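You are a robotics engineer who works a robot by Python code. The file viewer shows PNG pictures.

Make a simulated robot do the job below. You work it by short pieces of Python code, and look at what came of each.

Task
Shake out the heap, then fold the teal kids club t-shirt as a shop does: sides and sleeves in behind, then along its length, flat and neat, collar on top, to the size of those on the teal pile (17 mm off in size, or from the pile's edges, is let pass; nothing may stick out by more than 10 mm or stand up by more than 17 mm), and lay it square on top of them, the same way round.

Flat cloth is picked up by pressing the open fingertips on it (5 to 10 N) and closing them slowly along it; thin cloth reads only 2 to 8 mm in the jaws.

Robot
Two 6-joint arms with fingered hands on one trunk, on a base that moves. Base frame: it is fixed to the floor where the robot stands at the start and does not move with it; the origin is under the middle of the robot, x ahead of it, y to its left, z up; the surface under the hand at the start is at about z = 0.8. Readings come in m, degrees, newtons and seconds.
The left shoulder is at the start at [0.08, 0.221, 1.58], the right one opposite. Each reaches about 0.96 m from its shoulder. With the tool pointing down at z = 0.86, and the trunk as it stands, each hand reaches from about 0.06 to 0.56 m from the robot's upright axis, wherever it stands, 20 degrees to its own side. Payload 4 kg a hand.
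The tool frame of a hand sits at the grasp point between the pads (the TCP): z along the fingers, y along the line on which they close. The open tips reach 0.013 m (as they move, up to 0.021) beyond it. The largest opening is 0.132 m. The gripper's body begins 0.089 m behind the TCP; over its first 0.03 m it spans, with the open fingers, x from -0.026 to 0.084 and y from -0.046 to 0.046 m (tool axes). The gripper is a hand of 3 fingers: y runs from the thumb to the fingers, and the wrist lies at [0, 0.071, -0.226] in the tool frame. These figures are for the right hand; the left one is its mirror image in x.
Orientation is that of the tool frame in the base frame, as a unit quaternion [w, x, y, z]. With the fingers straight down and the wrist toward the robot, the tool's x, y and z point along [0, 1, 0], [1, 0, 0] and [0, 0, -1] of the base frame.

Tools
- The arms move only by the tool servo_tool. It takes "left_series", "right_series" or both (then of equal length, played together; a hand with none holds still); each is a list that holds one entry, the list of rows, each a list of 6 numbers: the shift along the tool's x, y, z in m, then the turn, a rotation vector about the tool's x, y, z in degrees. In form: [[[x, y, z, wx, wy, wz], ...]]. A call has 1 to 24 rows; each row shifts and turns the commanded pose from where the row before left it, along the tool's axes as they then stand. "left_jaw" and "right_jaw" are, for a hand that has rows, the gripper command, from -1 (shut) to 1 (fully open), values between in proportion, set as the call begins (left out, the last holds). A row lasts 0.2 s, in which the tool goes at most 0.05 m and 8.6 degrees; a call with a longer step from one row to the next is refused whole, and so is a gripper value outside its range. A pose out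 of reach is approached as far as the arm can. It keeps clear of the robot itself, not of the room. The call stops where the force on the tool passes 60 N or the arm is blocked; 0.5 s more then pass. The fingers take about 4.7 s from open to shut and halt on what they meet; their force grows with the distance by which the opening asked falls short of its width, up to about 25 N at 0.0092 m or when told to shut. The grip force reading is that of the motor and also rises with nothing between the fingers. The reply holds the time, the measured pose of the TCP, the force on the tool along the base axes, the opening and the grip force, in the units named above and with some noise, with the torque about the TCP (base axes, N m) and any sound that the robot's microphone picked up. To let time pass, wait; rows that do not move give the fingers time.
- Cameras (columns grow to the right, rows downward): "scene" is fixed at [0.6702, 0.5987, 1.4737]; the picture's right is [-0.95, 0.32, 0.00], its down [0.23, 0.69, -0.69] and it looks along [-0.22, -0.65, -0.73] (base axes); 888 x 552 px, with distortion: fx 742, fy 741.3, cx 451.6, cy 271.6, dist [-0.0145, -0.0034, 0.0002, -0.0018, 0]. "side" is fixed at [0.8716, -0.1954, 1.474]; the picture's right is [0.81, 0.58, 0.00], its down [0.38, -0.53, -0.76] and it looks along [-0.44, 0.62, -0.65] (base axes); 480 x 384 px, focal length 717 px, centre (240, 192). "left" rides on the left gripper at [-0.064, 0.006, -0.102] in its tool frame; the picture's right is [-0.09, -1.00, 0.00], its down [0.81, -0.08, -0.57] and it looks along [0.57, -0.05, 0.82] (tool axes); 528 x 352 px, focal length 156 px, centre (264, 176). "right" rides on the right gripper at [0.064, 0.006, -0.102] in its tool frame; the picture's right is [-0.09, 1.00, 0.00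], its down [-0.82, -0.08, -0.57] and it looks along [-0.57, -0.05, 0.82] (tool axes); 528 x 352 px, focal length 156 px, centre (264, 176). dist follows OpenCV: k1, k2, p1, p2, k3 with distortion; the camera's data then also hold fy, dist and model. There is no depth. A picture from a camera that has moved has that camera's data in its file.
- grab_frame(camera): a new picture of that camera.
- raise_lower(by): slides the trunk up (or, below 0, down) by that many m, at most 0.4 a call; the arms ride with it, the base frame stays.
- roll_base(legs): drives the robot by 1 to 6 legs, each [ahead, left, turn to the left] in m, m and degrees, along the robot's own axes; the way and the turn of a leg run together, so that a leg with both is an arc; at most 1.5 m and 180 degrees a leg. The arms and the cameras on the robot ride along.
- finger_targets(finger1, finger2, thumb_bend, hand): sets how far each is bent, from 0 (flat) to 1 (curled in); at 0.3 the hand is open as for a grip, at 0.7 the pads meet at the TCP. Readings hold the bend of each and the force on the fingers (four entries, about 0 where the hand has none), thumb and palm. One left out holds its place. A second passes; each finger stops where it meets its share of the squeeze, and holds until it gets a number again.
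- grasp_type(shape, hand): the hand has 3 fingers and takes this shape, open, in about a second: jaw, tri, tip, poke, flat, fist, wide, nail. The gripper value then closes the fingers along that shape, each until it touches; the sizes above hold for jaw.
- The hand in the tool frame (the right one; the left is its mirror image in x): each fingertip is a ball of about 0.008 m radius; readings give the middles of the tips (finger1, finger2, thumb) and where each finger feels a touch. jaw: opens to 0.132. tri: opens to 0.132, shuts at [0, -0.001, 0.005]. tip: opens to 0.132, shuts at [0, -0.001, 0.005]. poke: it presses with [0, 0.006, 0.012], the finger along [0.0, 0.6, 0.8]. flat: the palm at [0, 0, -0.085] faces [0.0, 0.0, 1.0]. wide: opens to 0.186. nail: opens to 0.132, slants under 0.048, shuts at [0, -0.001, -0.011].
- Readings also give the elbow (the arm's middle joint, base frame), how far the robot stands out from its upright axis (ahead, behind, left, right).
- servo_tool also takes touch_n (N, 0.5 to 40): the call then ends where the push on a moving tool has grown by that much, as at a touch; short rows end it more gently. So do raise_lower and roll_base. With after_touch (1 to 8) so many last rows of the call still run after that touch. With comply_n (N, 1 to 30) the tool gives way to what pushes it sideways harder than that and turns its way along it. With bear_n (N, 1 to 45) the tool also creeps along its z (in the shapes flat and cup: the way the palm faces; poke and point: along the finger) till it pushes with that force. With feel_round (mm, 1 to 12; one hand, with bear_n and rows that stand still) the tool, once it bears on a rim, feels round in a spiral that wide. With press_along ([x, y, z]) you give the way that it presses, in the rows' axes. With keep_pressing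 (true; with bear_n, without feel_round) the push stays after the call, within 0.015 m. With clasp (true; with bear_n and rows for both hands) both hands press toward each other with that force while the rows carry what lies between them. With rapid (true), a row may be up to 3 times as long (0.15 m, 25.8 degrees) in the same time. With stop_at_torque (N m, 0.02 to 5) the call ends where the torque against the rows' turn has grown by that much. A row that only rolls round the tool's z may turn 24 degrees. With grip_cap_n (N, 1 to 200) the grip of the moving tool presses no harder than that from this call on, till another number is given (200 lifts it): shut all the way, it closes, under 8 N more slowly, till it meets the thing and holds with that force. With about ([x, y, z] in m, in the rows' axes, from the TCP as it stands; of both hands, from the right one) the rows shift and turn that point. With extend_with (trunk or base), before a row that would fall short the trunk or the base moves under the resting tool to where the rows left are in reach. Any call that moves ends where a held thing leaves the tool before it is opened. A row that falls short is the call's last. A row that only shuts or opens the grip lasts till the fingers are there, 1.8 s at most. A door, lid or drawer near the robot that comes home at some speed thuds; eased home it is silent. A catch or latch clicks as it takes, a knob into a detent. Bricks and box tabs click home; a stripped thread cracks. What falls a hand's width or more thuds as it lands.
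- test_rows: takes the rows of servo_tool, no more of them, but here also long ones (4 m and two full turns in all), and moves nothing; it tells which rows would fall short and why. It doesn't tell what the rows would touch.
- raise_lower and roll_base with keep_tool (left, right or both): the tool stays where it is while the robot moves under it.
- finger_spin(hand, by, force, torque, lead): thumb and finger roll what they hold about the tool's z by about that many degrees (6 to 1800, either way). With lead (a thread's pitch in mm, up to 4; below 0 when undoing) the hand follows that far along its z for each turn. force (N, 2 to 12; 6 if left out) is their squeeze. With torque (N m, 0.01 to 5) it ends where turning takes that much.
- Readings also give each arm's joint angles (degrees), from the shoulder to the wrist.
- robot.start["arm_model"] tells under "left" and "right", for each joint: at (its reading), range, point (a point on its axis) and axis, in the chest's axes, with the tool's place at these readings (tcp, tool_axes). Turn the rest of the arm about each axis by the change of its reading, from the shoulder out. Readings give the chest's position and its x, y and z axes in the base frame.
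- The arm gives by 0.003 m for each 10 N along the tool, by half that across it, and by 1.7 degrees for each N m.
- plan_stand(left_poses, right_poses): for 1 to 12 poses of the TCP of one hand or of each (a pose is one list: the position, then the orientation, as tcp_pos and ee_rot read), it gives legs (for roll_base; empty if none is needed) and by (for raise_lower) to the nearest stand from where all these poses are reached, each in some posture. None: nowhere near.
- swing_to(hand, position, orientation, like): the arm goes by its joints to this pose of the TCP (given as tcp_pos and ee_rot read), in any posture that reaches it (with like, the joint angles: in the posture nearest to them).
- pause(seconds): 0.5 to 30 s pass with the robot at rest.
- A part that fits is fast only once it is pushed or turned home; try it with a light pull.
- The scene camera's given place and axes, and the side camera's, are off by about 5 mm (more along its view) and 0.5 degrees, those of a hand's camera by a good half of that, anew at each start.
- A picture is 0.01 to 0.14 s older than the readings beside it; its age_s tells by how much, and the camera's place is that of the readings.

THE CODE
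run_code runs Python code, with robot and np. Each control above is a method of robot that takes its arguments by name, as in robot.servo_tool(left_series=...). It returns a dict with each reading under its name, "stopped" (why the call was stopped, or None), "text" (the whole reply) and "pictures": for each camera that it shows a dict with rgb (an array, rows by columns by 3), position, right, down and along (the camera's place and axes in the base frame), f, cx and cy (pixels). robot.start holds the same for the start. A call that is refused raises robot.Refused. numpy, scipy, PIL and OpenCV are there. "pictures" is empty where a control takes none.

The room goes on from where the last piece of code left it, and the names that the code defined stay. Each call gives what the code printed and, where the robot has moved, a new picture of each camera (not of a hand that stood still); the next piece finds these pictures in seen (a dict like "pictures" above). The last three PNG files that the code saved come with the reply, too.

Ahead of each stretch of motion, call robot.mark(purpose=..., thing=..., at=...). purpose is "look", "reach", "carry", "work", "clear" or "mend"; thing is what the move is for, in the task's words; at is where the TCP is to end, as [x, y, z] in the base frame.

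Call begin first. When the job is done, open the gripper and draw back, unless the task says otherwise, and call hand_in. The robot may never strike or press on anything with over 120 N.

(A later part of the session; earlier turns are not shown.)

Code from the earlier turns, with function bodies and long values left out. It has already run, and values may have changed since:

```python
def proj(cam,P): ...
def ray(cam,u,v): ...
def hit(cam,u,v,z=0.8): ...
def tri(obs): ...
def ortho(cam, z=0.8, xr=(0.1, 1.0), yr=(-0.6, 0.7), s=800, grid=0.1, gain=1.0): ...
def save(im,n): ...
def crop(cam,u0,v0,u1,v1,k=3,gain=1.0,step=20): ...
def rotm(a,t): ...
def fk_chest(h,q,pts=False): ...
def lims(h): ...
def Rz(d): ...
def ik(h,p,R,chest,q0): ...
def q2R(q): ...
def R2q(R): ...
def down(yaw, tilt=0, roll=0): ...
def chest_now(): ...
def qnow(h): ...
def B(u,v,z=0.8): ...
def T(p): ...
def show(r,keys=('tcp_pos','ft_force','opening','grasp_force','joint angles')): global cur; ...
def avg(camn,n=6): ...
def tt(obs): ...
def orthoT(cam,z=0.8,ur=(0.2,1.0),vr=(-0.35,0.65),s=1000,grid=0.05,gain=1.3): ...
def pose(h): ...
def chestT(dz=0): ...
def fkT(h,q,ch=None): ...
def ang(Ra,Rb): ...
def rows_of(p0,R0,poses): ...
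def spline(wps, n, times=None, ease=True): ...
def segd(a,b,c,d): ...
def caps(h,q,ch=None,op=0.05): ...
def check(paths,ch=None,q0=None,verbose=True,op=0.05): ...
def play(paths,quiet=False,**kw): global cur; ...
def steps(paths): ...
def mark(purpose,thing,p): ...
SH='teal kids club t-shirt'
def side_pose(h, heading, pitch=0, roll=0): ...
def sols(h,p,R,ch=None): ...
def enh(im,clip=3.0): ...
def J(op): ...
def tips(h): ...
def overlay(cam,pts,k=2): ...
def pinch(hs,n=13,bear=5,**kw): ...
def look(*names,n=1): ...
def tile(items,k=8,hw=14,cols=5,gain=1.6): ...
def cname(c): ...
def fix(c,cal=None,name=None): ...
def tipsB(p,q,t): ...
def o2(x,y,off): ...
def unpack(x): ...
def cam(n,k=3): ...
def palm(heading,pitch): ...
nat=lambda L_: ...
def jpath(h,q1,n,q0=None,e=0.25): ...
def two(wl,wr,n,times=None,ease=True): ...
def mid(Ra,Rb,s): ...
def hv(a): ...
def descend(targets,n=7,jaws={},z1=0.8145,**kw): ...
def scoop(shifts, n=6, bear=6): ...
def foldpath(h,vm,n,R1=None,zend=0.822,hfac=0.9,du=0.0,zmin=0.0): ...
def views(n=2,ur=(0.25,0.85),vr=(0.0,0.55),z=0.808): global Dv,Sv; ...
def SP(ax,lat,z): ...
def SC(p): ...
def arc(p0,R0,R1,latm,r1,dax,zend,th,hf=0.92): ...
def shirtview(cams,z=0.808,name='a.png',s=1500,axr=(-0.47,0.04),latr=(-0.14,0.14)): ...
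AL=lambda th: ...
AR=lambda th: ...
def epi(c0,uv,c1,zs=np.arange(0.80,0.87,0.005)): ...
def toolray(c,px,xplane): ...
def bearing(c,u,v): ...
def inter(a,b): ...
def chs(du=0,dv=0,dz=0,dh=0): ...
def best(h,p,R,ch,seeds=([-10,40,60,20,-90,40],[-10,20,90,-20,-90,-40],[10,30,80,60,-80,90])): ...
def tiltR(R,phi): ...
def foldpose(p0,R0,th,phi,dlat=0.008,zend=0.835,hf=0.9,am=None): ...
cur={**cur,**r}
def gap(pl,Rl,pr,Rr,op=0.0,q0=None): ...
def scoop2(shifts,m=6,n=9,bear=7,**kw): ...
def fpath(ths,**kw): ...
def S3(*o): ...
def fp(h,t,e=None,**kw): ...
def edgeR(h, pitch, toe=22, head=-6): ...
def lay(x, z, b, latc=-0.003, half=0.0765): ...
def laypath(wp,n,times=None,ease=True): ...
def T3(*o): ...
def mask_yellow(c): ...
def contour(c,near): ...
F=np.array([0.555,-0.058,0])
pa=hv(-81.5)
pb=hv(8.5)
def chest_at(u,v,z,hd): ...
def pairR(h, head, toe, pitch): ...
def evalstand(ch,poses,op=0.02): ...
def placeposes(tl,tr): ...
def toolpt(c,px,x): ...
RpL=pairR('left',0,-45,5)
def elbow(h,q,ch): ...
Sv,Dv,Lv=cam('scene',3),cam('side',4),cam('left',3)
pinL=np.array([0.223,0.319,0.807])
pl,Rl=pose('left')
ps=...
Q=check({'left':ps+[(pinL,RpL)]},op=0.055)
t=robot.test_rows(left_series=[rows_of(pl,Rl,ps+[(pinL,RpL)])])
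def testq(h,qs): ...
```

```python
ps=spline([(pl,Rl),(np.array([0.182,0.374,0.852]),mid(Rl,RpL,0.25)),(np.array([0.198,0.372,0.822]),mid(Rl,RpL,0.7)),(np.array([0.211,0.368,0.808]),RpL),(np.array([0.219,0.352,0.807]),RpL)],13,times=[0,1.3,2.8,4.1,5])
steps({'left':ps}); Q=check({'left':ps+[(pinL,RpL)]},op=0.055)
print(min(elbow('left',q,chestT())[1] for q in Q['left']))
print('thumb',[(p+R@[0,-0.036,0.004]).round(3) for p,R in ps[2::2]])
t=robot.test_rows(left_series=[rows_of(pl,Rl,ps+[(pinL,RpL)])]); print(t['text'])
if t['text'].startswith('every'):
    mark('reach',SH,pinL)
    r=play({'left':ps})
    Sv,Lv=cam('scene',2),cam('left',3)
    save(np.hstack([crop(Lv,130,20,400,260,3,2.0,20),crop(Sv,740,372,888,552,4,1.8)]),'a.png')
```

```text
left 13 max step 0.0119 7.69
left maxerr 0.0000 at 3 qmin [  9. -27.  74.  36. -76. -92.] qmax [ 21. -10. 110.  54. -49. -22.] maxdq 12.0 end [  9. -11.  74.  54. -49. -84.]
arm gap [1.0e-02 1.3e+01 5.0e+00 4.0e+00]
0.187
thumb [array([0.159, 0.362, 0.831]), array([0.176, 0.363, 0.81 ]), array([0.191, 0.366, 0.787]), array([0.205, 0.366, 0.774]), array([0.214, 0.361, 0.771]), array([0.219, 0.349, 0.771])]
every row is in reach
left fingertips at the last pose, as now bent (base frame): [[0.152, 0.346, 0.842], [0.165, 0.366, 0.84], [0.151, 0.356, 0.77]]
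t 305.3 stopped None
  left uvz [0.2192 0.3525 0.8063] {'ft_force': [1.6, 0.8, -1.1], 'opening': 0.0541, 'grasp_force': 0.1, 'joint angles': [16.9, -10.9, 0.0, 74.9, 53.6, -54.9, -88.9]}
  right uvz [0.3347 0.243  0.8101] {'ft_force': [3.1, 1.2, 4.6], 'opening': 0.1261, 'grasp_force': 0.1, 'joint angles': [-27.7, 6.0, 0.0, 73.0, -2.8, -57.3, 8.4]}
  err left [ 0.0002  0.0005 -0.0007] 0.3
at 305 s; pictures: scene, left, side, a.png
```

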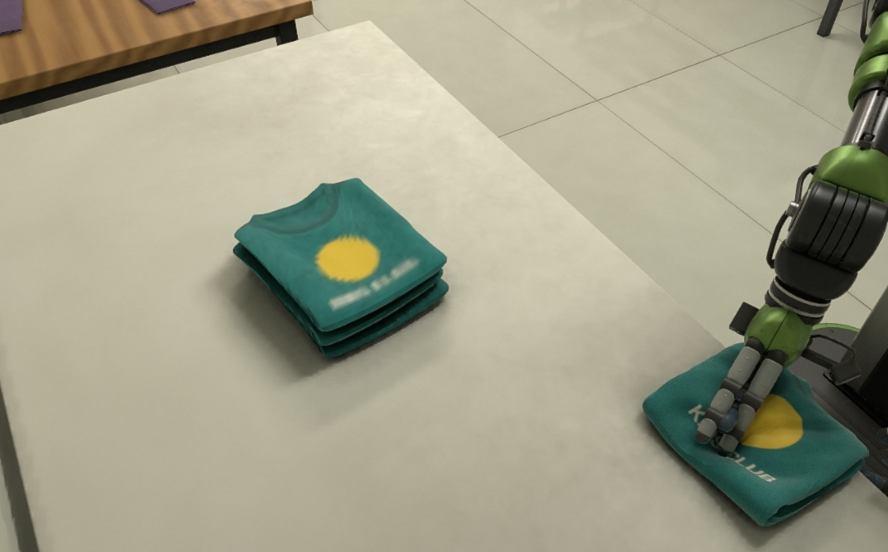

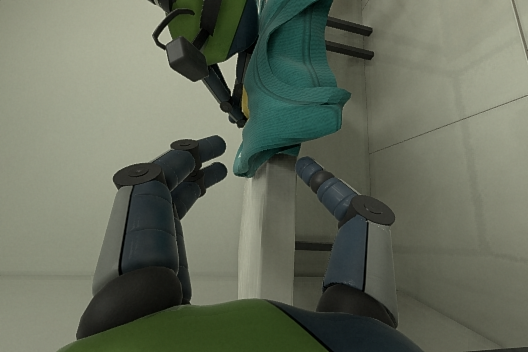

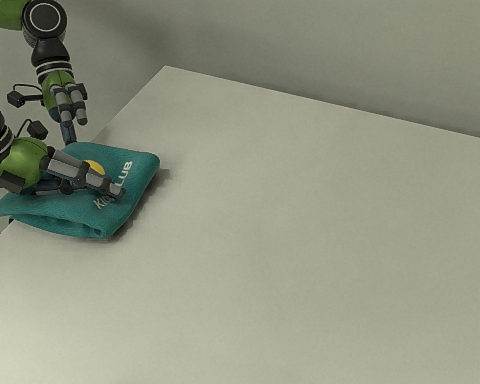

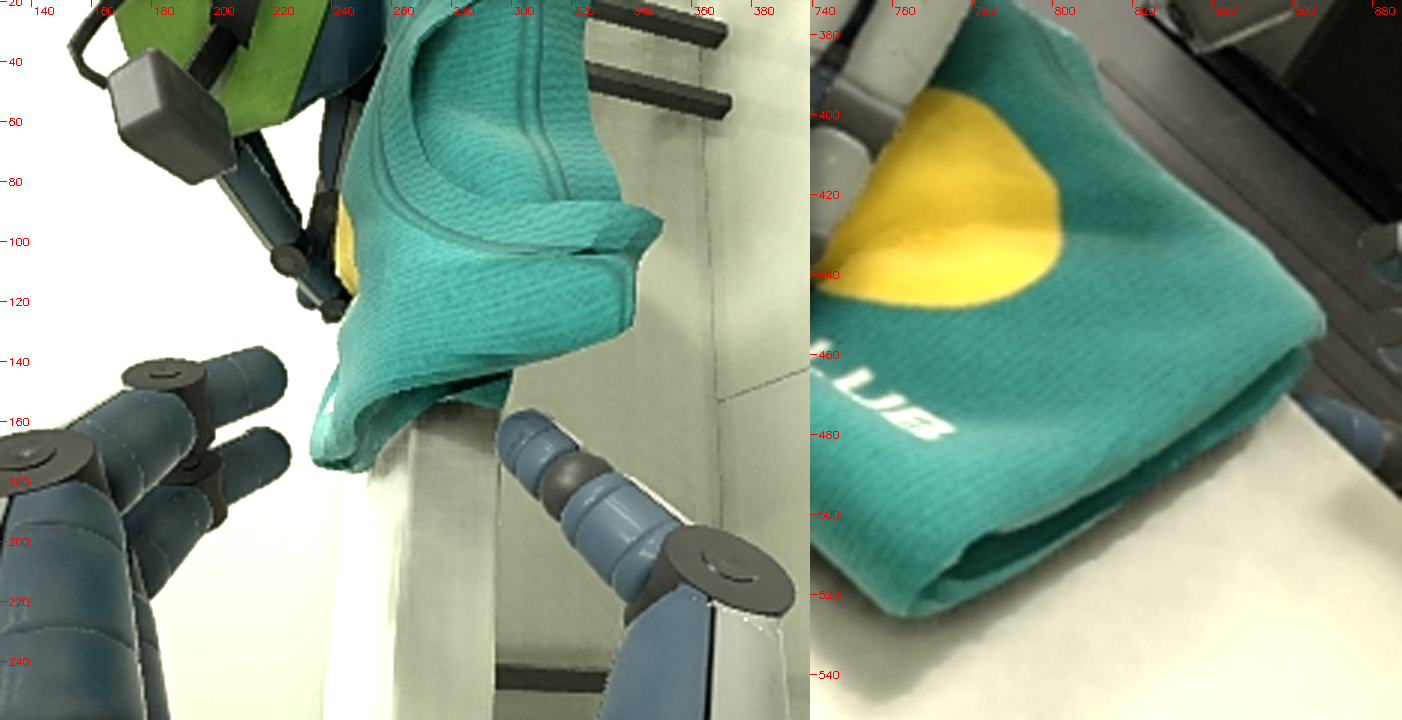

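```python
for v in (0.33,0.336,0.342):
    def atv(px):
        o=T(Lv['position']); d=T(hit(Lv,*px,0.0 if px[0]>256 else 2.0))-o; return (o+d*(v-o[1])/d[1]).round(4)
    print(v,'hem corner',atv((298,156)),'hem bend',atv((267,154)),'shoulder',atv((340,129)),'top crease',atv((300,143)),atv((265,148)))
def atz(px,z): return T(hit(Lv,*px,z)).round(4)
print('edge top',[atz(px,0.7995) for px in [(266,175),(263,220),(261,255)]])
def atu(px,u):
    o=T(Lv['position']); d=T(hit(Lv,*px,0.0))-o; return (o+d*(u-o[0])/d[0]).round(4)
print('face bottom',[atu(px,0.2385) for px in [(296,190),(295,230)]])
print('right leg',[atz(px,0.0) for px in [(373,54),(371,30)]])
p,R=pose('left'); print('thumb',(p+R@np.array(cur['left_fingertips'][2])).round(4),T(Lv['position']).round(3))
```

```text
0.33 hem corner [0.2524 0.33   0.7636] hem bend [0.2575 0.33   0.7953] shoulder [0.19   0.33   0.7593] top crease [0.2197 0.33   0.7746] [0.2408 0.33   0.8002]
0.336 hem corner [0.235  0.336  0.7702] hem bend [0.2395 0.336  0.7982] shoulder [0.1799 0.336  0.7664] top crease [0.2061 0.336  0.7799] [0.2247 0.336  0.8025]
0.342 hem corner [0.2176 0.342  0.7768] hem bend [0.2214 0.342  0.8011] shoulder [0.1698 0.342  0.7735] top crease [0.1925 0.342  0.7852] [0.2087 0.342  0.8048]
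edge top [array([0.2292, 0.3575, 0.7995]), array([0.2294, 0.3936, 0.7995]), array([0.228 , 0.4188, 0.7995])]
face bottom [array([0.2385, 0.3668, 0.7698]), array([0.2385, 0.4014, 0.7696])]
right leg [array([ 0.8949, -0.6864,  0.    ]), array([ 0.8981, -0.8935,  0.    ])]
thumb [0.2188 0.3495 0.7703] [0.104 0.381 0.82 ]
at 305 s; pictures: none, as the robot has not moved
```

```python
def tcp_for_thumb(P,R,op): return np.array(P)-R@np.array([0,-(op/2+0.0088),0.0055])
pl,Rl=pose('left'); pr,Rr=pose('right')
W=[(0.224,0.354,0.753),(0.240,0.349,0.752),(0.243,0.334,0.752),(0.241,0.320,0.753)]
paths={'left':spline([(pl,Rl)]+[(tcp_for_thumb(w,RpL,0.074),RpL) for w in W],12,times=[0,1.6,2.6,3.4,4.2],ease=False),
       'right':spline([(pr,Rr),(pr+[-0.016,0,-0.001],Rr)],5)+[(pr+[-0.016,0,-0.001],Rr)]*7}
steps(paths); check(paths,op=0.074)
t=robot.test_rows(**{h+'_series':[rows_of(*pose(h),paths[h])] for h in paths}); print(t['text'][:300])
if t['text'].startswith('every'):
    mark('reach',SH,paths['left'][-1][0])
    r=play(paths,left_jaw=J(0.074))
    p,R=pose('left'); print('tips',[(p+R@np.array(a)).round(4) for a in r['left_fingertips']])
    Sv,Lv=cam('scene',2),cam('left',3)
    save(np.hstack([crop(Lv,130,20,400,260,3,2.0,20),crop(Sv,740,372,888,552,4,1.8)]),'a.png')
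```

```text
left 12 max step 0.0074 0.07
right 12 max step 0.0043 0.0
left maxerr 0.0000 at 7 qmin [ 10. -10.  69.  54. -55. -91.] qmax [ 18.  -6.  73.  55. -49. -86.] maxdq 1.8 end [ 10.  -7.  70.  55. -49. -86.]
right maxerr 0.0000 at 0 qmin [-29.   4.  72.  -3. -57.   8.] qmax [-28.   6.  74.  -3. -57.   9.] maxdq 0.8 end [-29.   4.  74.  -3. -57.   9.]
arm gap [ 0.022 11.     5.     4.   ]
every row is in reach
left fingertips at the last pose, as now bent (base frame): [[0.168, 0.354, 0.834], [0.181, 0.374, 0.833], [0.168, 0.364, 0.763]]
right fingertips at the last pose, as now bent (base frame): [[0.265, 0.321, 0.808], [0.291, 0.309, 0.829], [0.268, 0.309, 0.84]]
t 309.3 stopped None
  left uvz [0.2411 0.3229 0.7987] {'ft_force': [1.7, 0.5, -0.9], 'opening': 0.0738, 'grasp_force': 0.0, 'joint angles': [9.4, -8.1, 0.0, 71.0, 54.4, -48.6, -85.4]}
  right uvz [0.3183 0.2421 0.8092] {'ft_force': [2.6, 1.0, 4.8], 'opening': 0.1261, 'grasp_force': 0.0, 'joint angles': [-28.7, 3.7, 0.0, 75.7, -3.3, -57.8, 9.6]}
  err left [-0.     -0.0009 -0.0003] 0.4
  err right [-0.0004 -0.0008  0.0001] 0.1
tips [array([0.2401, 0.3106, 0.8438]), array([0.2572, 0.3276, 0.8424]), array([0.2399, 0.32  , 0.7524])]
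at 309 s; pictures: scene, right, left, side, a.png
```

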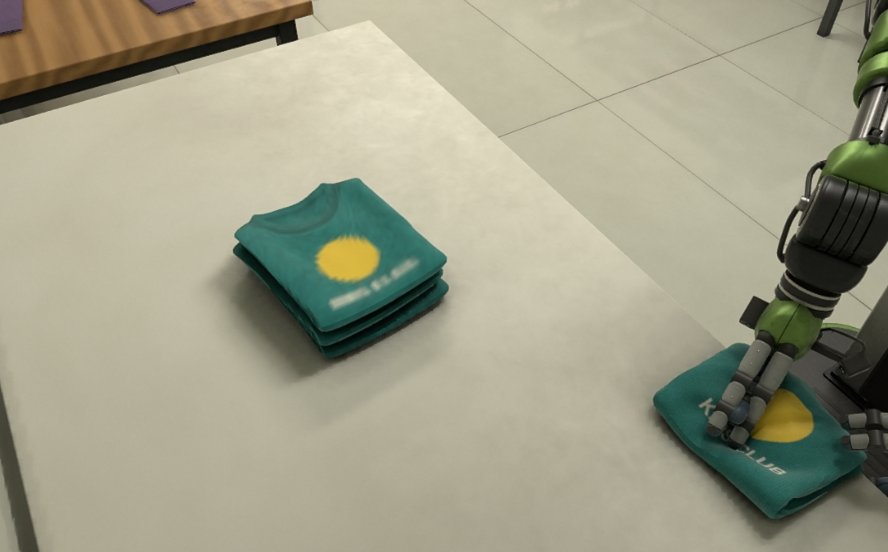

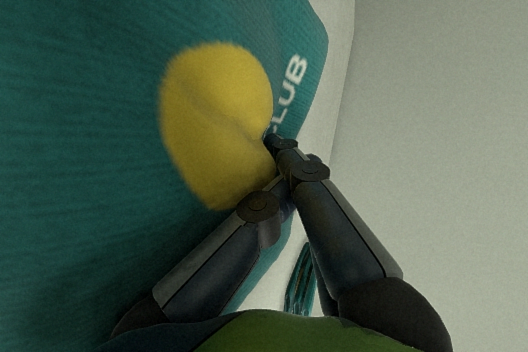

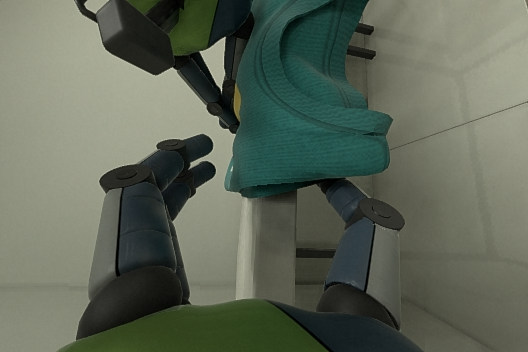

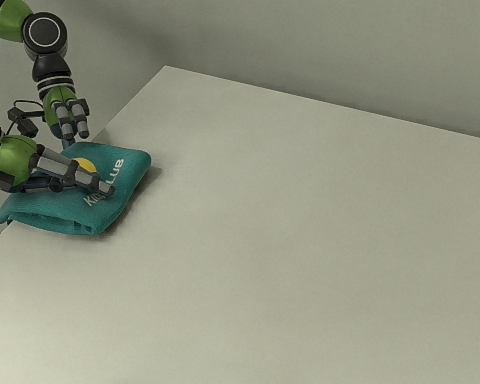

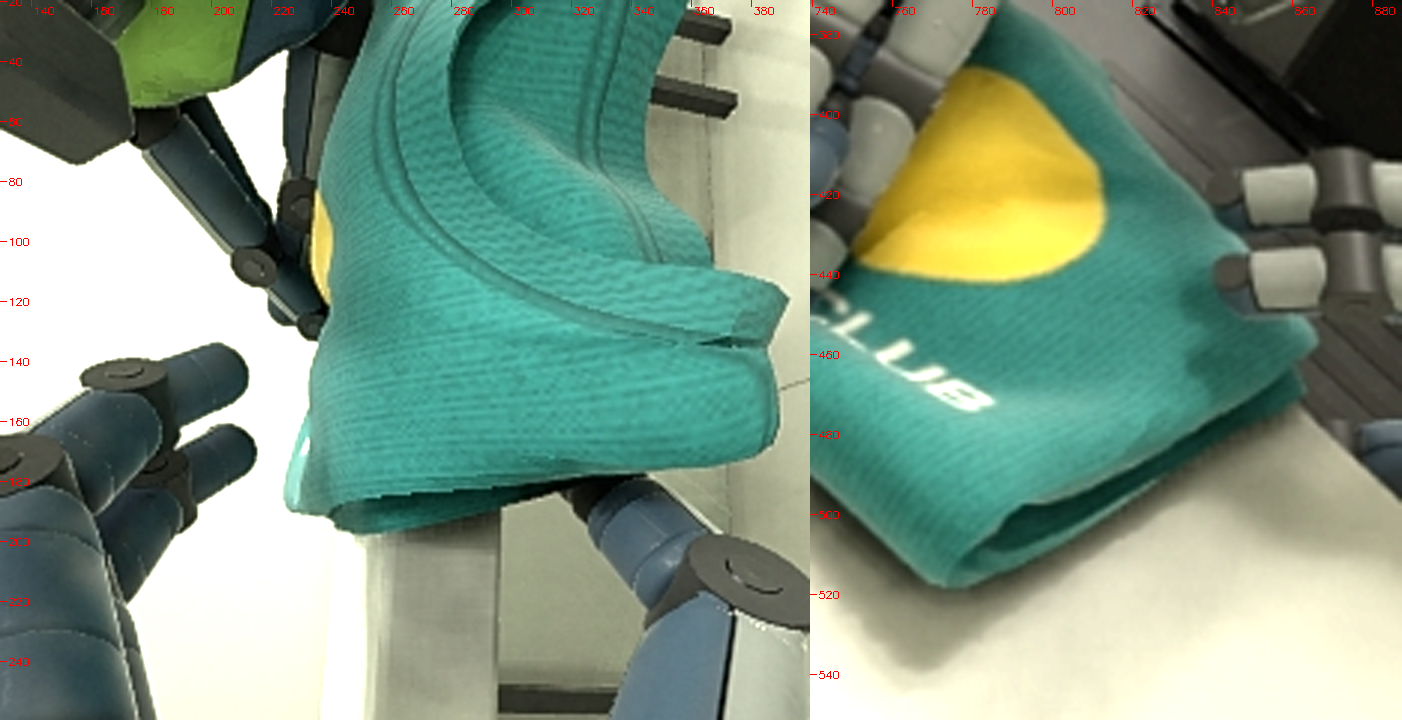

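```python
pl,Rl=pose('left')
W=[(0.233,0.322,0.796),(0.225,0.321,0.795),(0.220,0.320,0.795),(0.217,0.3195,0.796),(0.215,0.319,0.797),(0.2135,0.319,0.798),(0.2125,0.3185,0.799),(0.212,0.318,0.80),(0.212,0.318,0.801),(0.212,0.3175,0.802),(0.2125,0.317,0.803),(0.213,0.317,0.804)]
ps=[(np.array(w),RpL) for w in W]+[(np.array(W[-1]),RpL)]*4
t=robot.test_rows(left_series=[rows_of(pl,Rl,ps)]); print(t['text'][:200])
if t['text'].startswith('every'):
    r=play({'left':ps},left_jaw=-1,grip_cap_n=14)
    p,R=pose('left'); print('tips',r['left_fingertips'],[(p+R@np.array(a)).round(4) for a in r['left_fingertips']])
    Sv,Lv,Dv=cam('scene',2),cam('left',3),cam('side',3)
    save(np.hstack([crop(Lv,130,20,400,260,3,2.0,20),crop(Sv,740,372,888,552,4,1.8)]),'a.png')
```

```text
every row is in reach
left fingertips at the last pose, as now bent (base frame): [[0.143, 0.343, 0.849], [0.156, 0.363, 0.848], [0.141, 0.352, 0.758]]
t 313.1 stopped None
  left uvz [0.213  0.3169 0.8041] {'ft_force': [1.8, -0.2, 0.2], 'opening': 0.0, 'grasp_force': 14.1, 'joint angles': [9.5, -12.5, 0.0, 75.5, 55.0, -49.0, -86.1]}
  right uvz [0.3183 0.2421 0.8091] {'ft_force': [3.1, 1.5, 4.2], 'opening': 0.1261, 'grasp_force': 0.1, 'joint angles': [-28.7, 3.7, 0.0, 75.6, -3.3, -57.8, 9.6]}
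  err left [-0.     -0.0001  0.0001] 0.6
tips [[-0.0121, 0.0077, 0.0064], [0.012, 0.01, 0.0063], [-0.0002, -0.0121, 0.0047]] [array([0.2095, 0.3038, 0.8121]), array([0.2267, 0.3208, 0.813 ]), array([0.2152, 0.3134, 0.7918])]
at 313 s; pictures: scene, left, side, a.png
```

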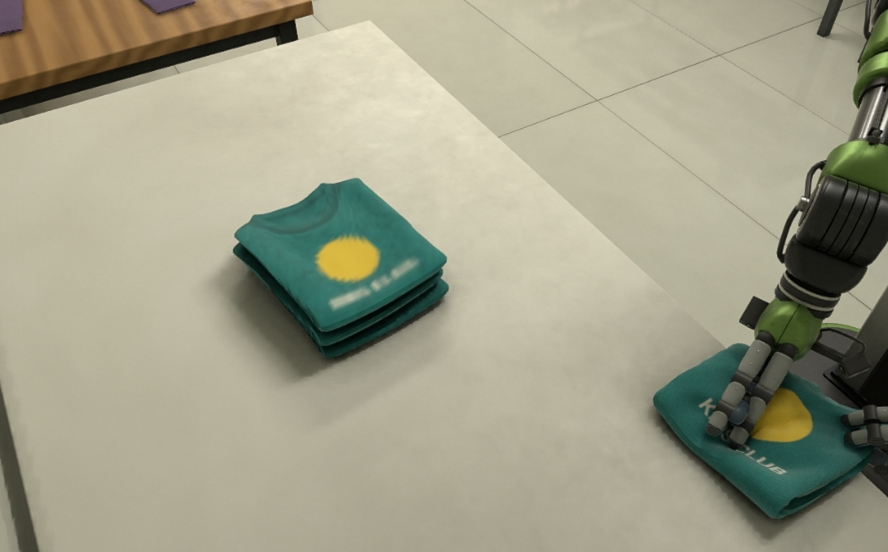

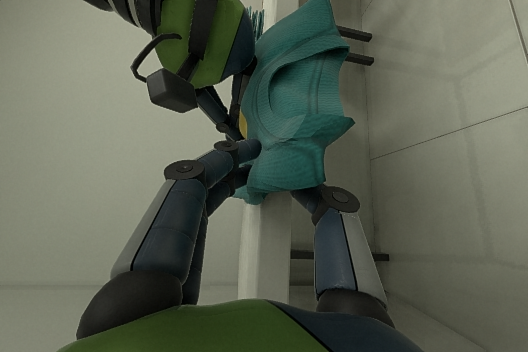

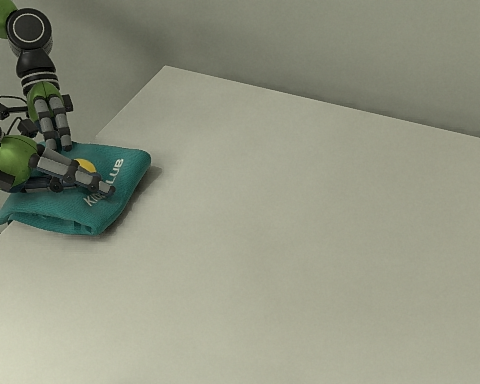

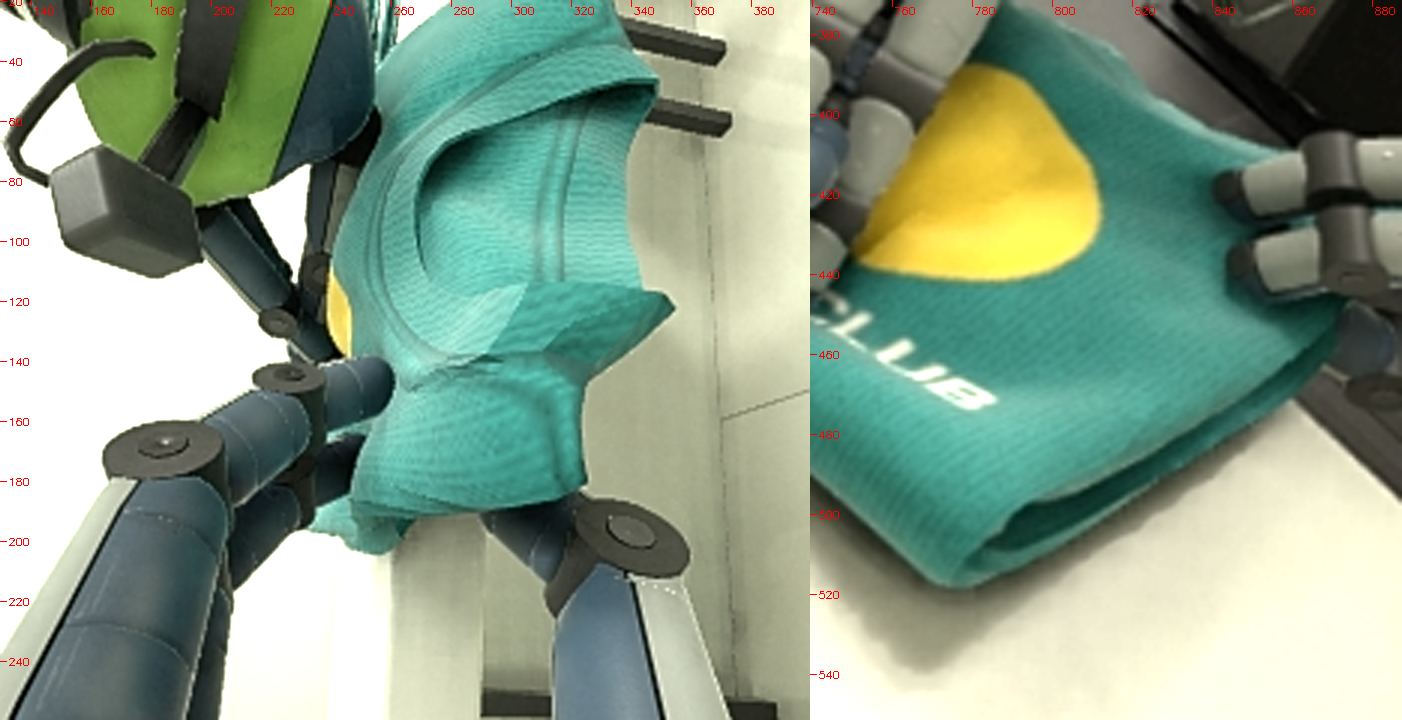

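```python
def placeposes(tl,tr):
    out=[]
    for along,z,pitch in [(0.152,0.885,28),(0.125,0.94,38),(0.08,0.985,46),(0.0,1.035,52)]:
        out.append({h:(F+along*pa+s*0.062*pb+[0,0,z],pairR(h,98.5,t,pitch)) for h,s,t in (('left',-1,tl),('right',1,tr))})
    return out
for tr in (0,10):
    PP=placeposes(-45,tr)
    for u,v,hd,z in [(0.05,-0.30,0,1.45),(0.10,-0.30,0,1.45),(0.08,-0.32,0,1.5),(0.10,-0.28,0,1.52),(0.08,-0.24,0,1.5),(0.05,-0.26,10,1.5),(0.1,-0.3,-8,1.5)]:
        ch=chest_at(u,v,z,hd); e,g,Qs=evalstand(ch,PP)
        print(tr,(u,v,hd,z),'err %.3f gap %.3f'%(e,g),'elb',min(elbow('left',q['left'],ch)[1] for q in Qs),*[Qs[i][h].astype(int) for i in (0,-1) for h in ('left','right')])
```

```text
0 (0.05, -0.3, 0, 1.45) err 0.000 gap 0.030 elb 0.201 [-48  -2  90 -34 -79 114] [-17  31  49  22 -78 -86] [-14 -22 138  -3 -81  83] [ -38   45   58   -2 -105  -61]
0 (0.1, -0.3, 0, 1.45) err 0.000 gap 0.031 elb 0.226 [-54  -7  95 -34 -83 119] [-18  21  65  22 -83 -82] [-18 -31 143  -5 -78  87] [ -41   38   72   -2 -111  -58]
0 (0.08, -0.32, 0, 1.5) err 0.000 gap 0.045 elb 0.221 [-49  -6  85 -35 -73 120] [-20  30  42  23 -69 -87] [-10 -30 134  -1 -70  80] [-41  42  56  -2 -99 -57]
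0 (0.1, -0.28, 0, 1.52) err 0.000 gap 0.043 elb 0.199 [-56  -2  77 -36 -74 128] [-16  24  48  23 -71 -90] [-24 -32 132  -9 -67  95] [ -40   33   67   -2 -102  -59]
0 (0.08, -0.24, 0, 1.5) err 0.000 gap 0.018 elb 0.166 [-57   4  74 -35 -77 127] [-11  25  51  23 -76 -93] [-32 -25 131 -13 -74 101] [ -35   32   72   -2 -106  -64]
0 (0.05, -0.26, 10, 1.5) err 0.000 gap 0.018 elb 0.133 [-58  10  67 -35 -71 121] [ -2  23  53  23 -76 -92] [-32 -16 124  -8 -75  91] [ -26   32   74   -2 -106  -63]
0 (0.1, -0.3, -8, 1.5) err 0.000 gap 0.045 elb 0.241 [-49 -10  89 -35 -77 127] [-26  32  38  23 -68 -89] [ -9 -39 138  -5 -65  87] [-48  42  55  -2 -99 -59]
10 (0.05, -0.3, 0, 1.45) err 0.000 gap 0.046 elb 0.201 [-48  -2  90 -34 -79 114] [-16  45  24  23 -75 -97] [-14 -22 138  -3 -81  83] [ -37   54   41    2 -103  -68]
10 (0.1, -0.3, 0, 1.45) err 0.000 gap 0.038 elb 0.226 [-54  -7  95 -34 -83 119] [-18  29  52  22 -86 -91] [-18 -31 143  -5 -78  87] [ -39   44   60    2 -112  -65]
10 (0.08, -0.32, 0, 1.5) err 0.005 gap 0.058 elb 0.221 [-49  -6  85 -35 -73 120] [-19  46  12  25 -64 -99] [-10 -30 134  -1 -70  80] [-40  51  38   2 -97 -65]
10 (0.1, -0.28, 0, 1.52) err 0.000 gap 0.062 elb 0.199 [-56  -2  77 -36 -74 128] [ -16   37   24   24  -69 -101] [-24 -32 132  -9 -67  95] [ -38   41   54    2 -103  -67]
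10 (0.08, -0.24, 0, 1.5) err 0.000 gap 0.033 elb 0.166 [-57   4  74 -35 -77 127] [ -11   36   30   23  -75 -103] [-32 -25 131 -13 -74 101] [ -34   39   60    1 -108  -71]
10 (0.05, -0.26, 10, 1.5) err 0.000 gap 0.031 elb 0.133 [-58  10  67 -35 -71 121] [  -2   34   35   22  -77 -101] [-32 -16 124  -8 -75  91] [ -24   38   62    1 -108  -70]
10 (0.1, -0.3, -8, 1.5) err 0.009 gap 0.054 elb 0.241 [-49 -10  89 -35 -77 127] [ -26   46   12   24  -63 -100] [ -9 -39 138  -5 -65  87] [-46  52  37   2 -96 -67]
at 313 s; pictures: none, as the robot has not moved
```

```python
RpR=pairR('right',0,5,5)
pr,Rr=pose('right')
e=np.array([0.195,0.135,0.825])
ps=spline([(pr,Rr),(pr+[-0.005,-0.004,0.04],Rr),(np.array([0.24,0.175,0.868]),mid(Rr,RpR,0.55)),(np.array([0.195,0.135,0.85]),mid(Rr,RpR,0.9)),(e,RpR)],11,times=[0,1,2.7,4,4.7])
steps({'right':ps}); check({'right':ps+[(np.array([0.24,0.19,0.8]),RpR)]},op=0.03)
t=robot.test_rows(right_series=[rows_of(pr,Rr,ps)]); print(t['text'][:200])
if t['text'].startswith('every'):
    mark('reach',SH,(0.24,0.19,0.8))
    r=play({'right':ps},quiet=True)
    r=robot.grasp_type(shape='jaw',hand='right'); show(r); print(r['right_fingertips'],r['left_fingertips'])
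    Sv,Lv,Dv,Rv=cam('scene',2),cam('left',2),cam('side',3),cam('right',3)
    save(np.hstack([crop(Rv,100,0,440,260,3,2.0,20),crop(Sv,630,292,888,552,3,1.8)]),'a.png')
```

```text
right 11 max step 0.0385 5.2
right maxerr 0.0000 at 3 qmin [-41. -23.  73. -47. -65.   9.] qmax [-28.   4.  99.  -3. -33.  69.] maxdq 14.4 end [-41.  -9.  73. -47. -34.  69.]
arm gap [0.024 0.    5.    4.   ]
every row is in reach
right fingertips at the last pose, as now bent (base frame): [[0.172, 0.188, 0.831], [0.183, 0.166, 0.855], [0.159, 0.171, 0.858]]
  err right [-0.0012 -0.0005 -0.0012] 0.1
t 317.0 stopped None
  left uvz [0.2128 0.3167 0.8041] {'ft_force': [1.7, 0.1, -0.1], 'opening': 0.0, 'grasp_force': 14.0, 'joint angles': [9.5, -12.4, 0.0, 75.4, 54.9, -49.0, -86.1]}
  right uvz [0.1938 0.1345 0.8238] {'ft_force': [2.5, 1.0, -0.3], 'opening': 0.1304, 'grasp_force': 0.2, 'joint angles': [-37.5, -21.3, 0.0, 87.4, -43.0, -33.5, 62.4]}
[[0.0117, 0.0723, 0.0075], [-0.0115, 0.0752, 0.0025], [-0.0001, -0.0722, 0.0059]] [[-0.0121, 0.0077, 0.0064], [0.012, 0.01, 0.0063], [-0.0002, -0.0121, 0.0047]]
at 317 s; pictures: scene, right, side, a.png
```

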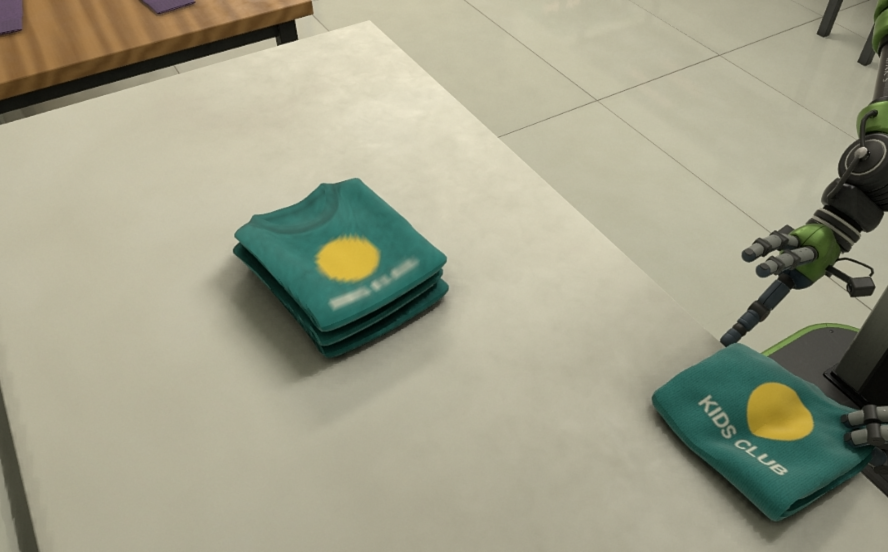

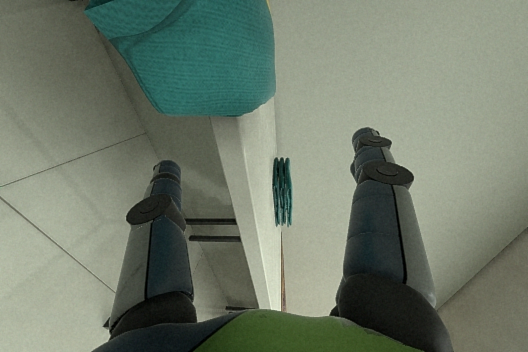

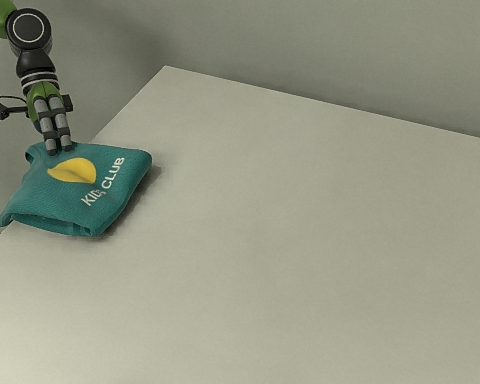

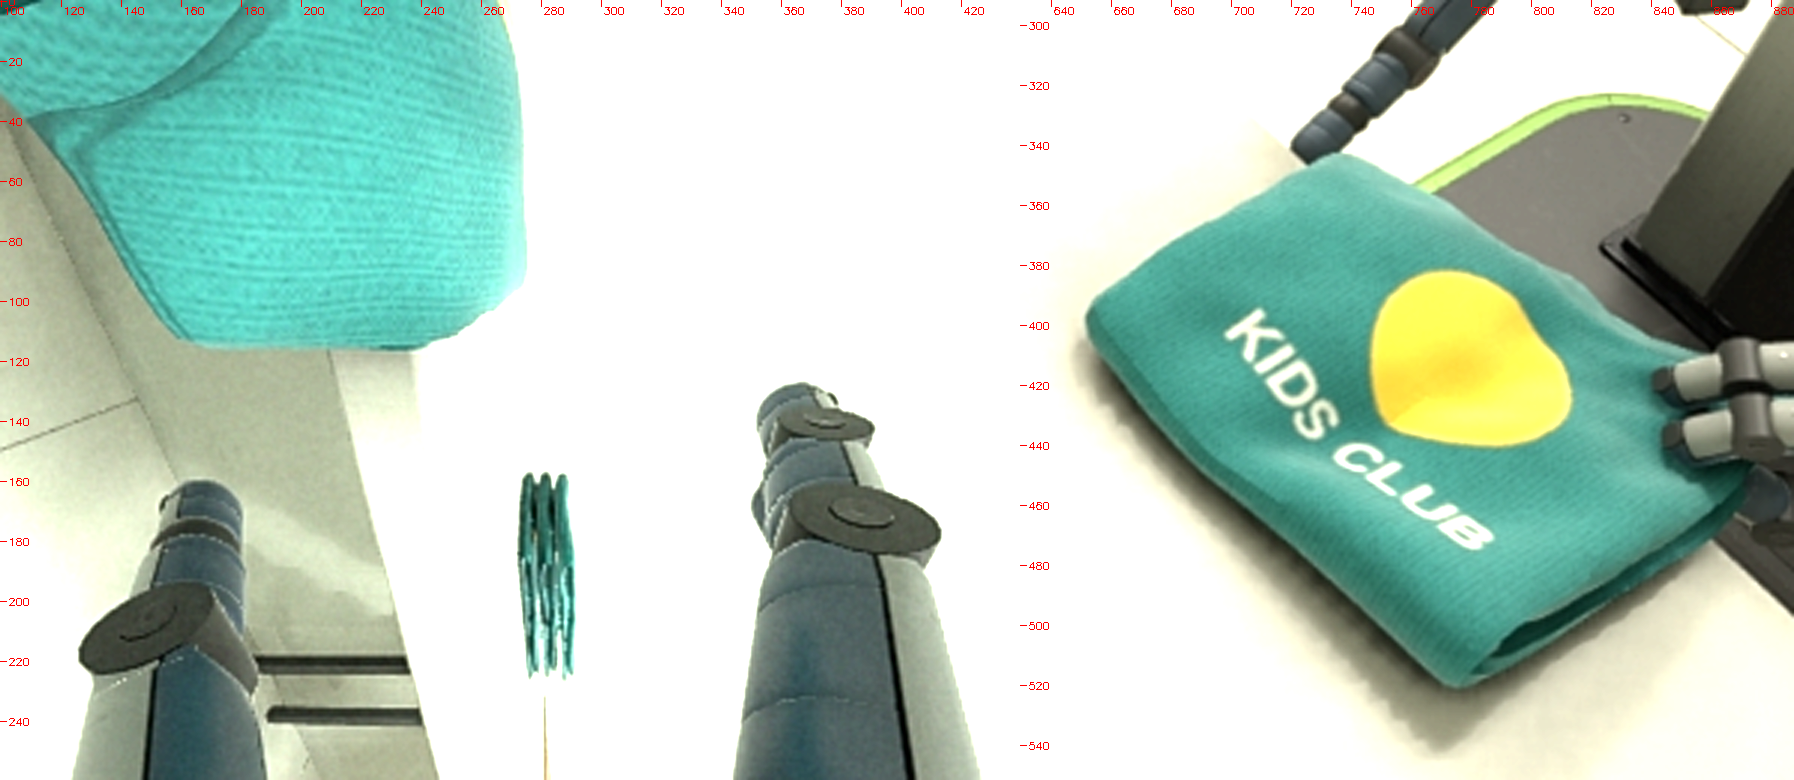

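```python
def atv(c,px,v):
    o=T(c['position']); d=T(np.array(c['along'])+np.array(c['right'])*(px[0]-c['cx'])/c['f']+np.array(c['down'])*(px[1]-c['cy'])/c['f']); return (o+d*(v-o[1])/d[1]).round(4)
for v in (0.168,0.172,0.176): print(v,'shoulder',atv(Rv,(162,113),v),'bend',atv(Rv,(240,115),v),'side cam',atv(Dv,(1,226),v),atv(Dv,(10,221),v))
print('neck R',T3((Rv,108,40),(Lv,349,47)) if False else '')
save(np.hstack([crop(Dv,0,130,170,250,5,1.8,10),crop(Lv,220,0,400,200,3,2.0,20)]),'a.png')
print('fold',[T(hit(Dv,*px,0.818)).round(3) for px in [(103,231),(128,197),(150,165)]],[T(hit(Sv,*px,0.818)).round(3) for px in [(657,412),(710,461),(765,515)]])
```

```text
0.168 shoulder [0.2888 0.168  0.6897] bend [0.2133 0.168  0.8102] side cam [0.2113 0.168  0.772 ] [0.2311 0.168  0.7893]
0.172 shoulder [0.2432 0.172  0.7246] bend [0.185  0.172  0.8175] side cam [0.2069 0.172  0.7668] [0.2268 0.172  0.7843]
0.176 shoulder [0.1976 0.176  0.7596] bend [0.1567 0.176  0.8248] side cam [0.2025 0.176  0.7617] [0.2225 0.176  0.7792]
neck R 
fold [array([0.379, 0.18 , 0.818]), array([0.374, 0.252, 0.818]), array([0.367, 0.327, 0.818])] [array([0.379, 0.195, 0.818]), array([0.372, 0.265, 0.818]), array([0.368, 0.333, 0.818])]
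at 317 s; pictures: a.png
```

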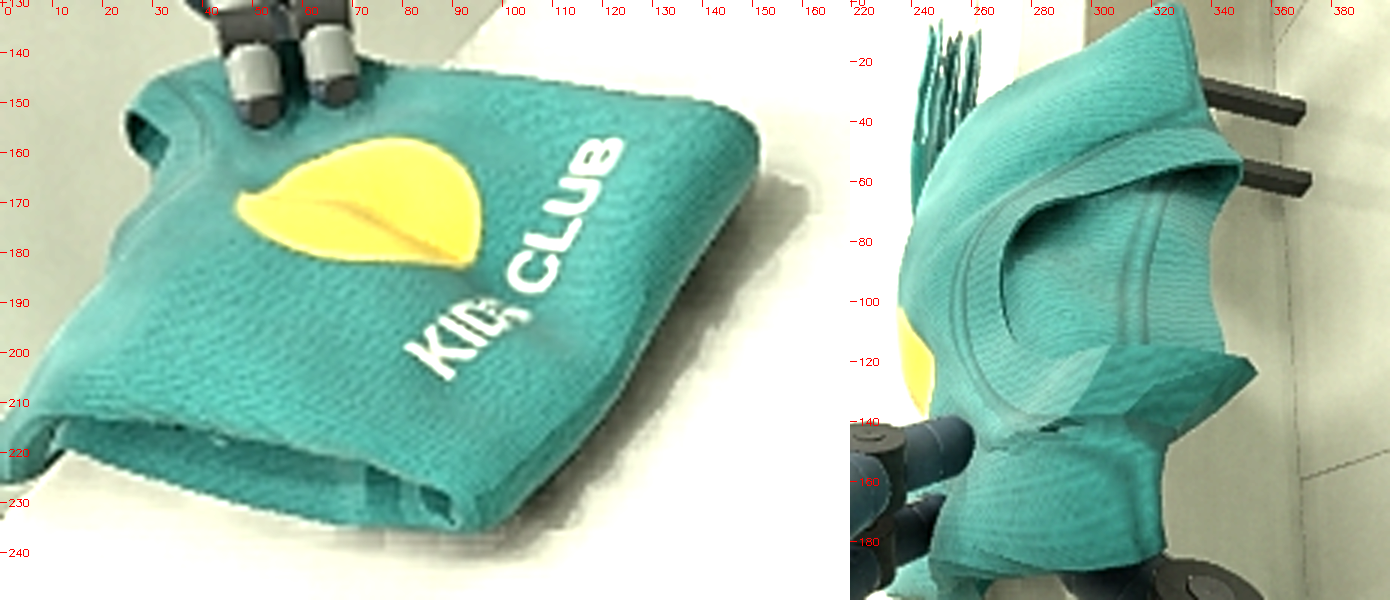

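```python
pr,Rr=pose('right')
W=[(0.212,0.138,0.803),(0.232,0.15,0.798),(0.236,0.175,0.798),(0.235,0.196,0.798)]
ps=spline([(pr,Rr)]+[(np.array(w),RpR) for w in W],12,times=[0,1.6,3,4,4.9],ease=False)
check({'right':ps},op=0.074)
t=robot.test_rows(right_series=[rows_of(pr,Rr,ps)]); print(t['text'][:200])
if t['text'].startswith('every'):
    r=play({'right':ps},right_jaw=J(0.074))
    p,R=pose('right'); print('tips',[(p+R@np.array(a)).round(4) for a in r['right_fingertips']])
    Lv,Dv,Rv=cam('left',2),cam('side',3),cam('right',3)
    save(np.hstack([crop(Rv,100,40,400,290,3,2.0,20),crop(Dv,0,130,150,280,5,1.8,10)]),'a.png')
```

```text
right maxerr 0.0000 at 8 qmin [-42. -20.  72. -48. -35.  62.] qmax [-34.  -9.  85. -43. -29.  71.] maxdq 2.7 end [-42.  -9.  72. -48. -35.  71.]
arm gap [ 0.057 11.     4.     4.   ]
every row is in reach
right fingertips at the last pose, as now bent (base frame): [[0.197, 0.256, 0.872], [0.202, 0.232, 0.874], [0.187, 0.241, 0.721]]
t 320.1 stopped None
  left uvz [0.2129 0.3168 0.804 ] {'ft_force': [1.4, 0.1, 0.1], 'opening': 0.0, 'grasp_force': 13.6, 'joint angles': [9.5, -12.4, 0.0, 75.4, 55.0, -49.0, -86.1]}
  right uvz [0.2356 0.1964 0.7981] {'ft_force': [2.8, 0.6, -0.2], 'opening': 0.0738, 'grasp_force': 0.0, 'joint angles': [-42.6, -9.0, 0.0, 72.6, -48.2, -35.1, 71.3]}
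  err right [0.0006 0.0004 0.0001] 0.1
tips [array([0.2435, 0.2091, 0.8427]), array([0.2458, 0.1854, 0.8424]), array([0.2358, 0.1964, 0.7516])]
at 320 s; pictures: scene, right, side, a.png
```

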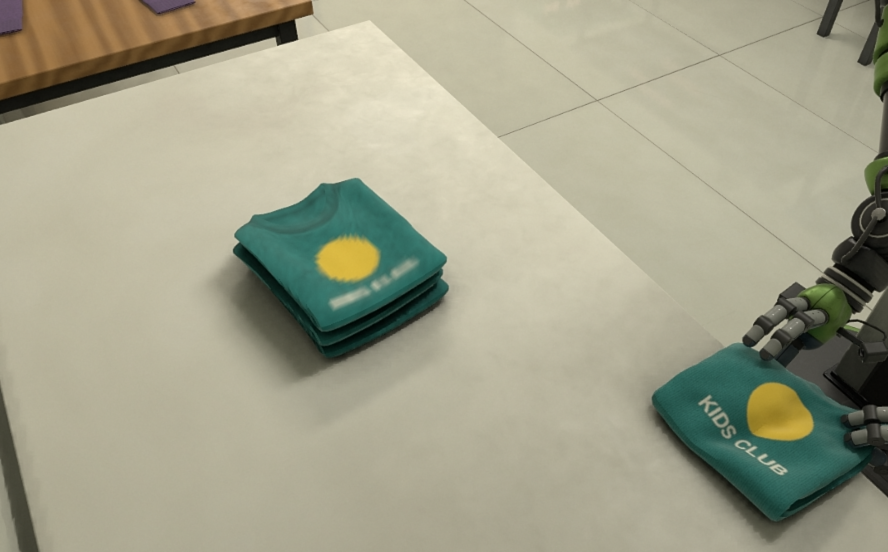

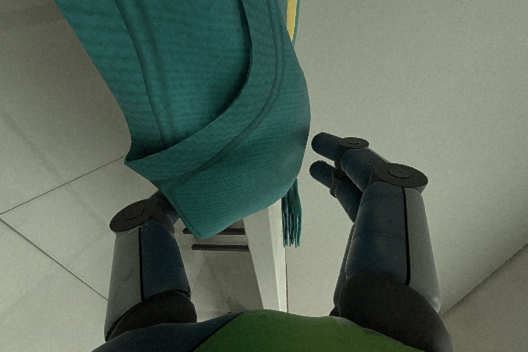

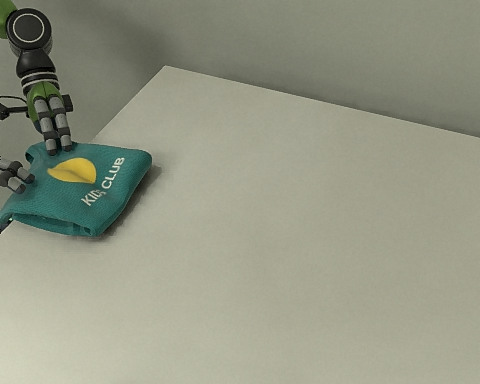

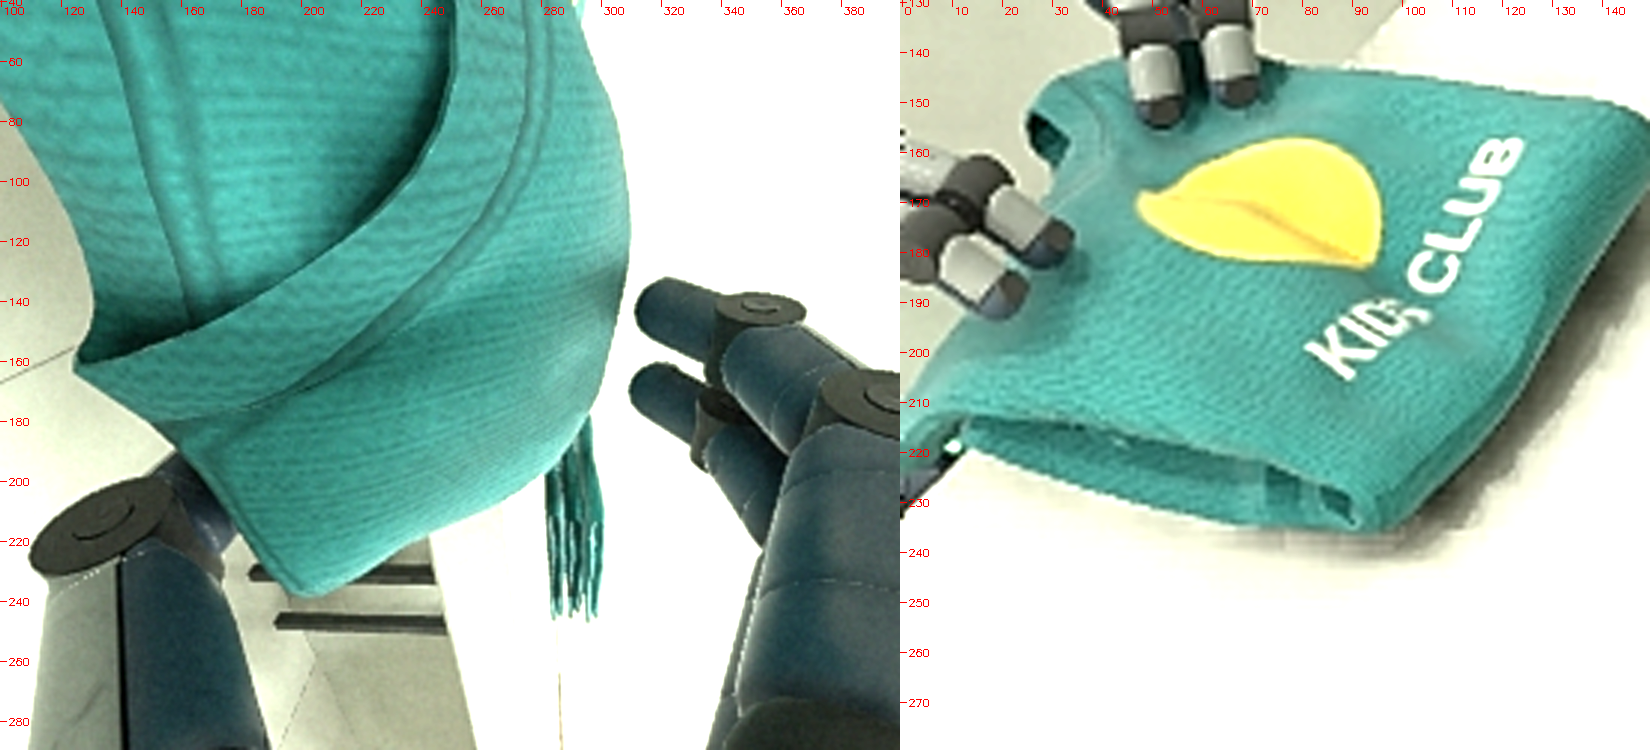

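```python
pr,Rr=pose('right')
us=[0.229,0.2245,0.223,0.222,0.221,0.220,0.219,0.218,0.217,0.2165,0.2165,0.2165]
zs=[0.796,0.795,0.795,0.796,0.797,0.798,0.799,0.80,0.801,0.802,0.803,0.804]
vs=np.linspace(0.197,0.192,12)
ps=[(np.array([u,v,z]),RpR) for u,v,z in zip(us,vs,zs)]; ps+=[ps[-1]]*4
r=play({'right':ps},right_jaw=-1,grip_cap_n=14)
p,R=pose('right'); print('tips',r['right_fingertips'],[(p+R@np.array(a)).round(4) for a in r['right_fingertips']])
Sv,Lv,Dv,Rv=cam('scene',3),cam('left',2),cam('side',3),cam('right',3)
save(np.hstack([crop(Rv,100,40,400,290,3,2.0,20),crop(Dv,0,110,160,260,5,1.8,10)]),'a.png')
print('fold',[T(hit(Dv,*px,0.818)).round(3) for px in [(103,231),(128,197),(150,165)]])
```

```text
t 323.9 stopped None
  left uvz [0.2128 0.3168 0.8041] {'ft_force': [1.9, -0.1, 0.2], 'opening': 0.0, 'grasp_force': 13.6, 'joint angles': [9.5, -12.4, 0.0, 75.4, 55.0, -49.0, -86.1]}
  right uvz [0.2168 0.1915 0.8041] {'ft_force': [3.3, 0.9, 2.1], 'opening': 0.0, 'grasp_force': 14.3, 'joint angles': [-44.7, -12.0, 0.0, 76.3, -48.4, -36.9, 72.6]}
  err right [ 0.0003 -0.0005  0.0001] 0.1
tips [[0.0123, 0.0137, 0.0059], [-0.0124, 0.0106, 0.0057], [0.0005, -0.0083, 0.005]] [array([0.2227, 0.2043, 0.8173]), array([0.2244, 0.1797, 0.8141]), array([0.221 , 0.1924, 0.7954])]
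fold [array([0.379, 0.18 , 0.818]), array([0.374, 0.252, 0.818]), array([0.367, 0.327, 0.818])]
at 325 s; pictures: scene, right, side, a.png
```

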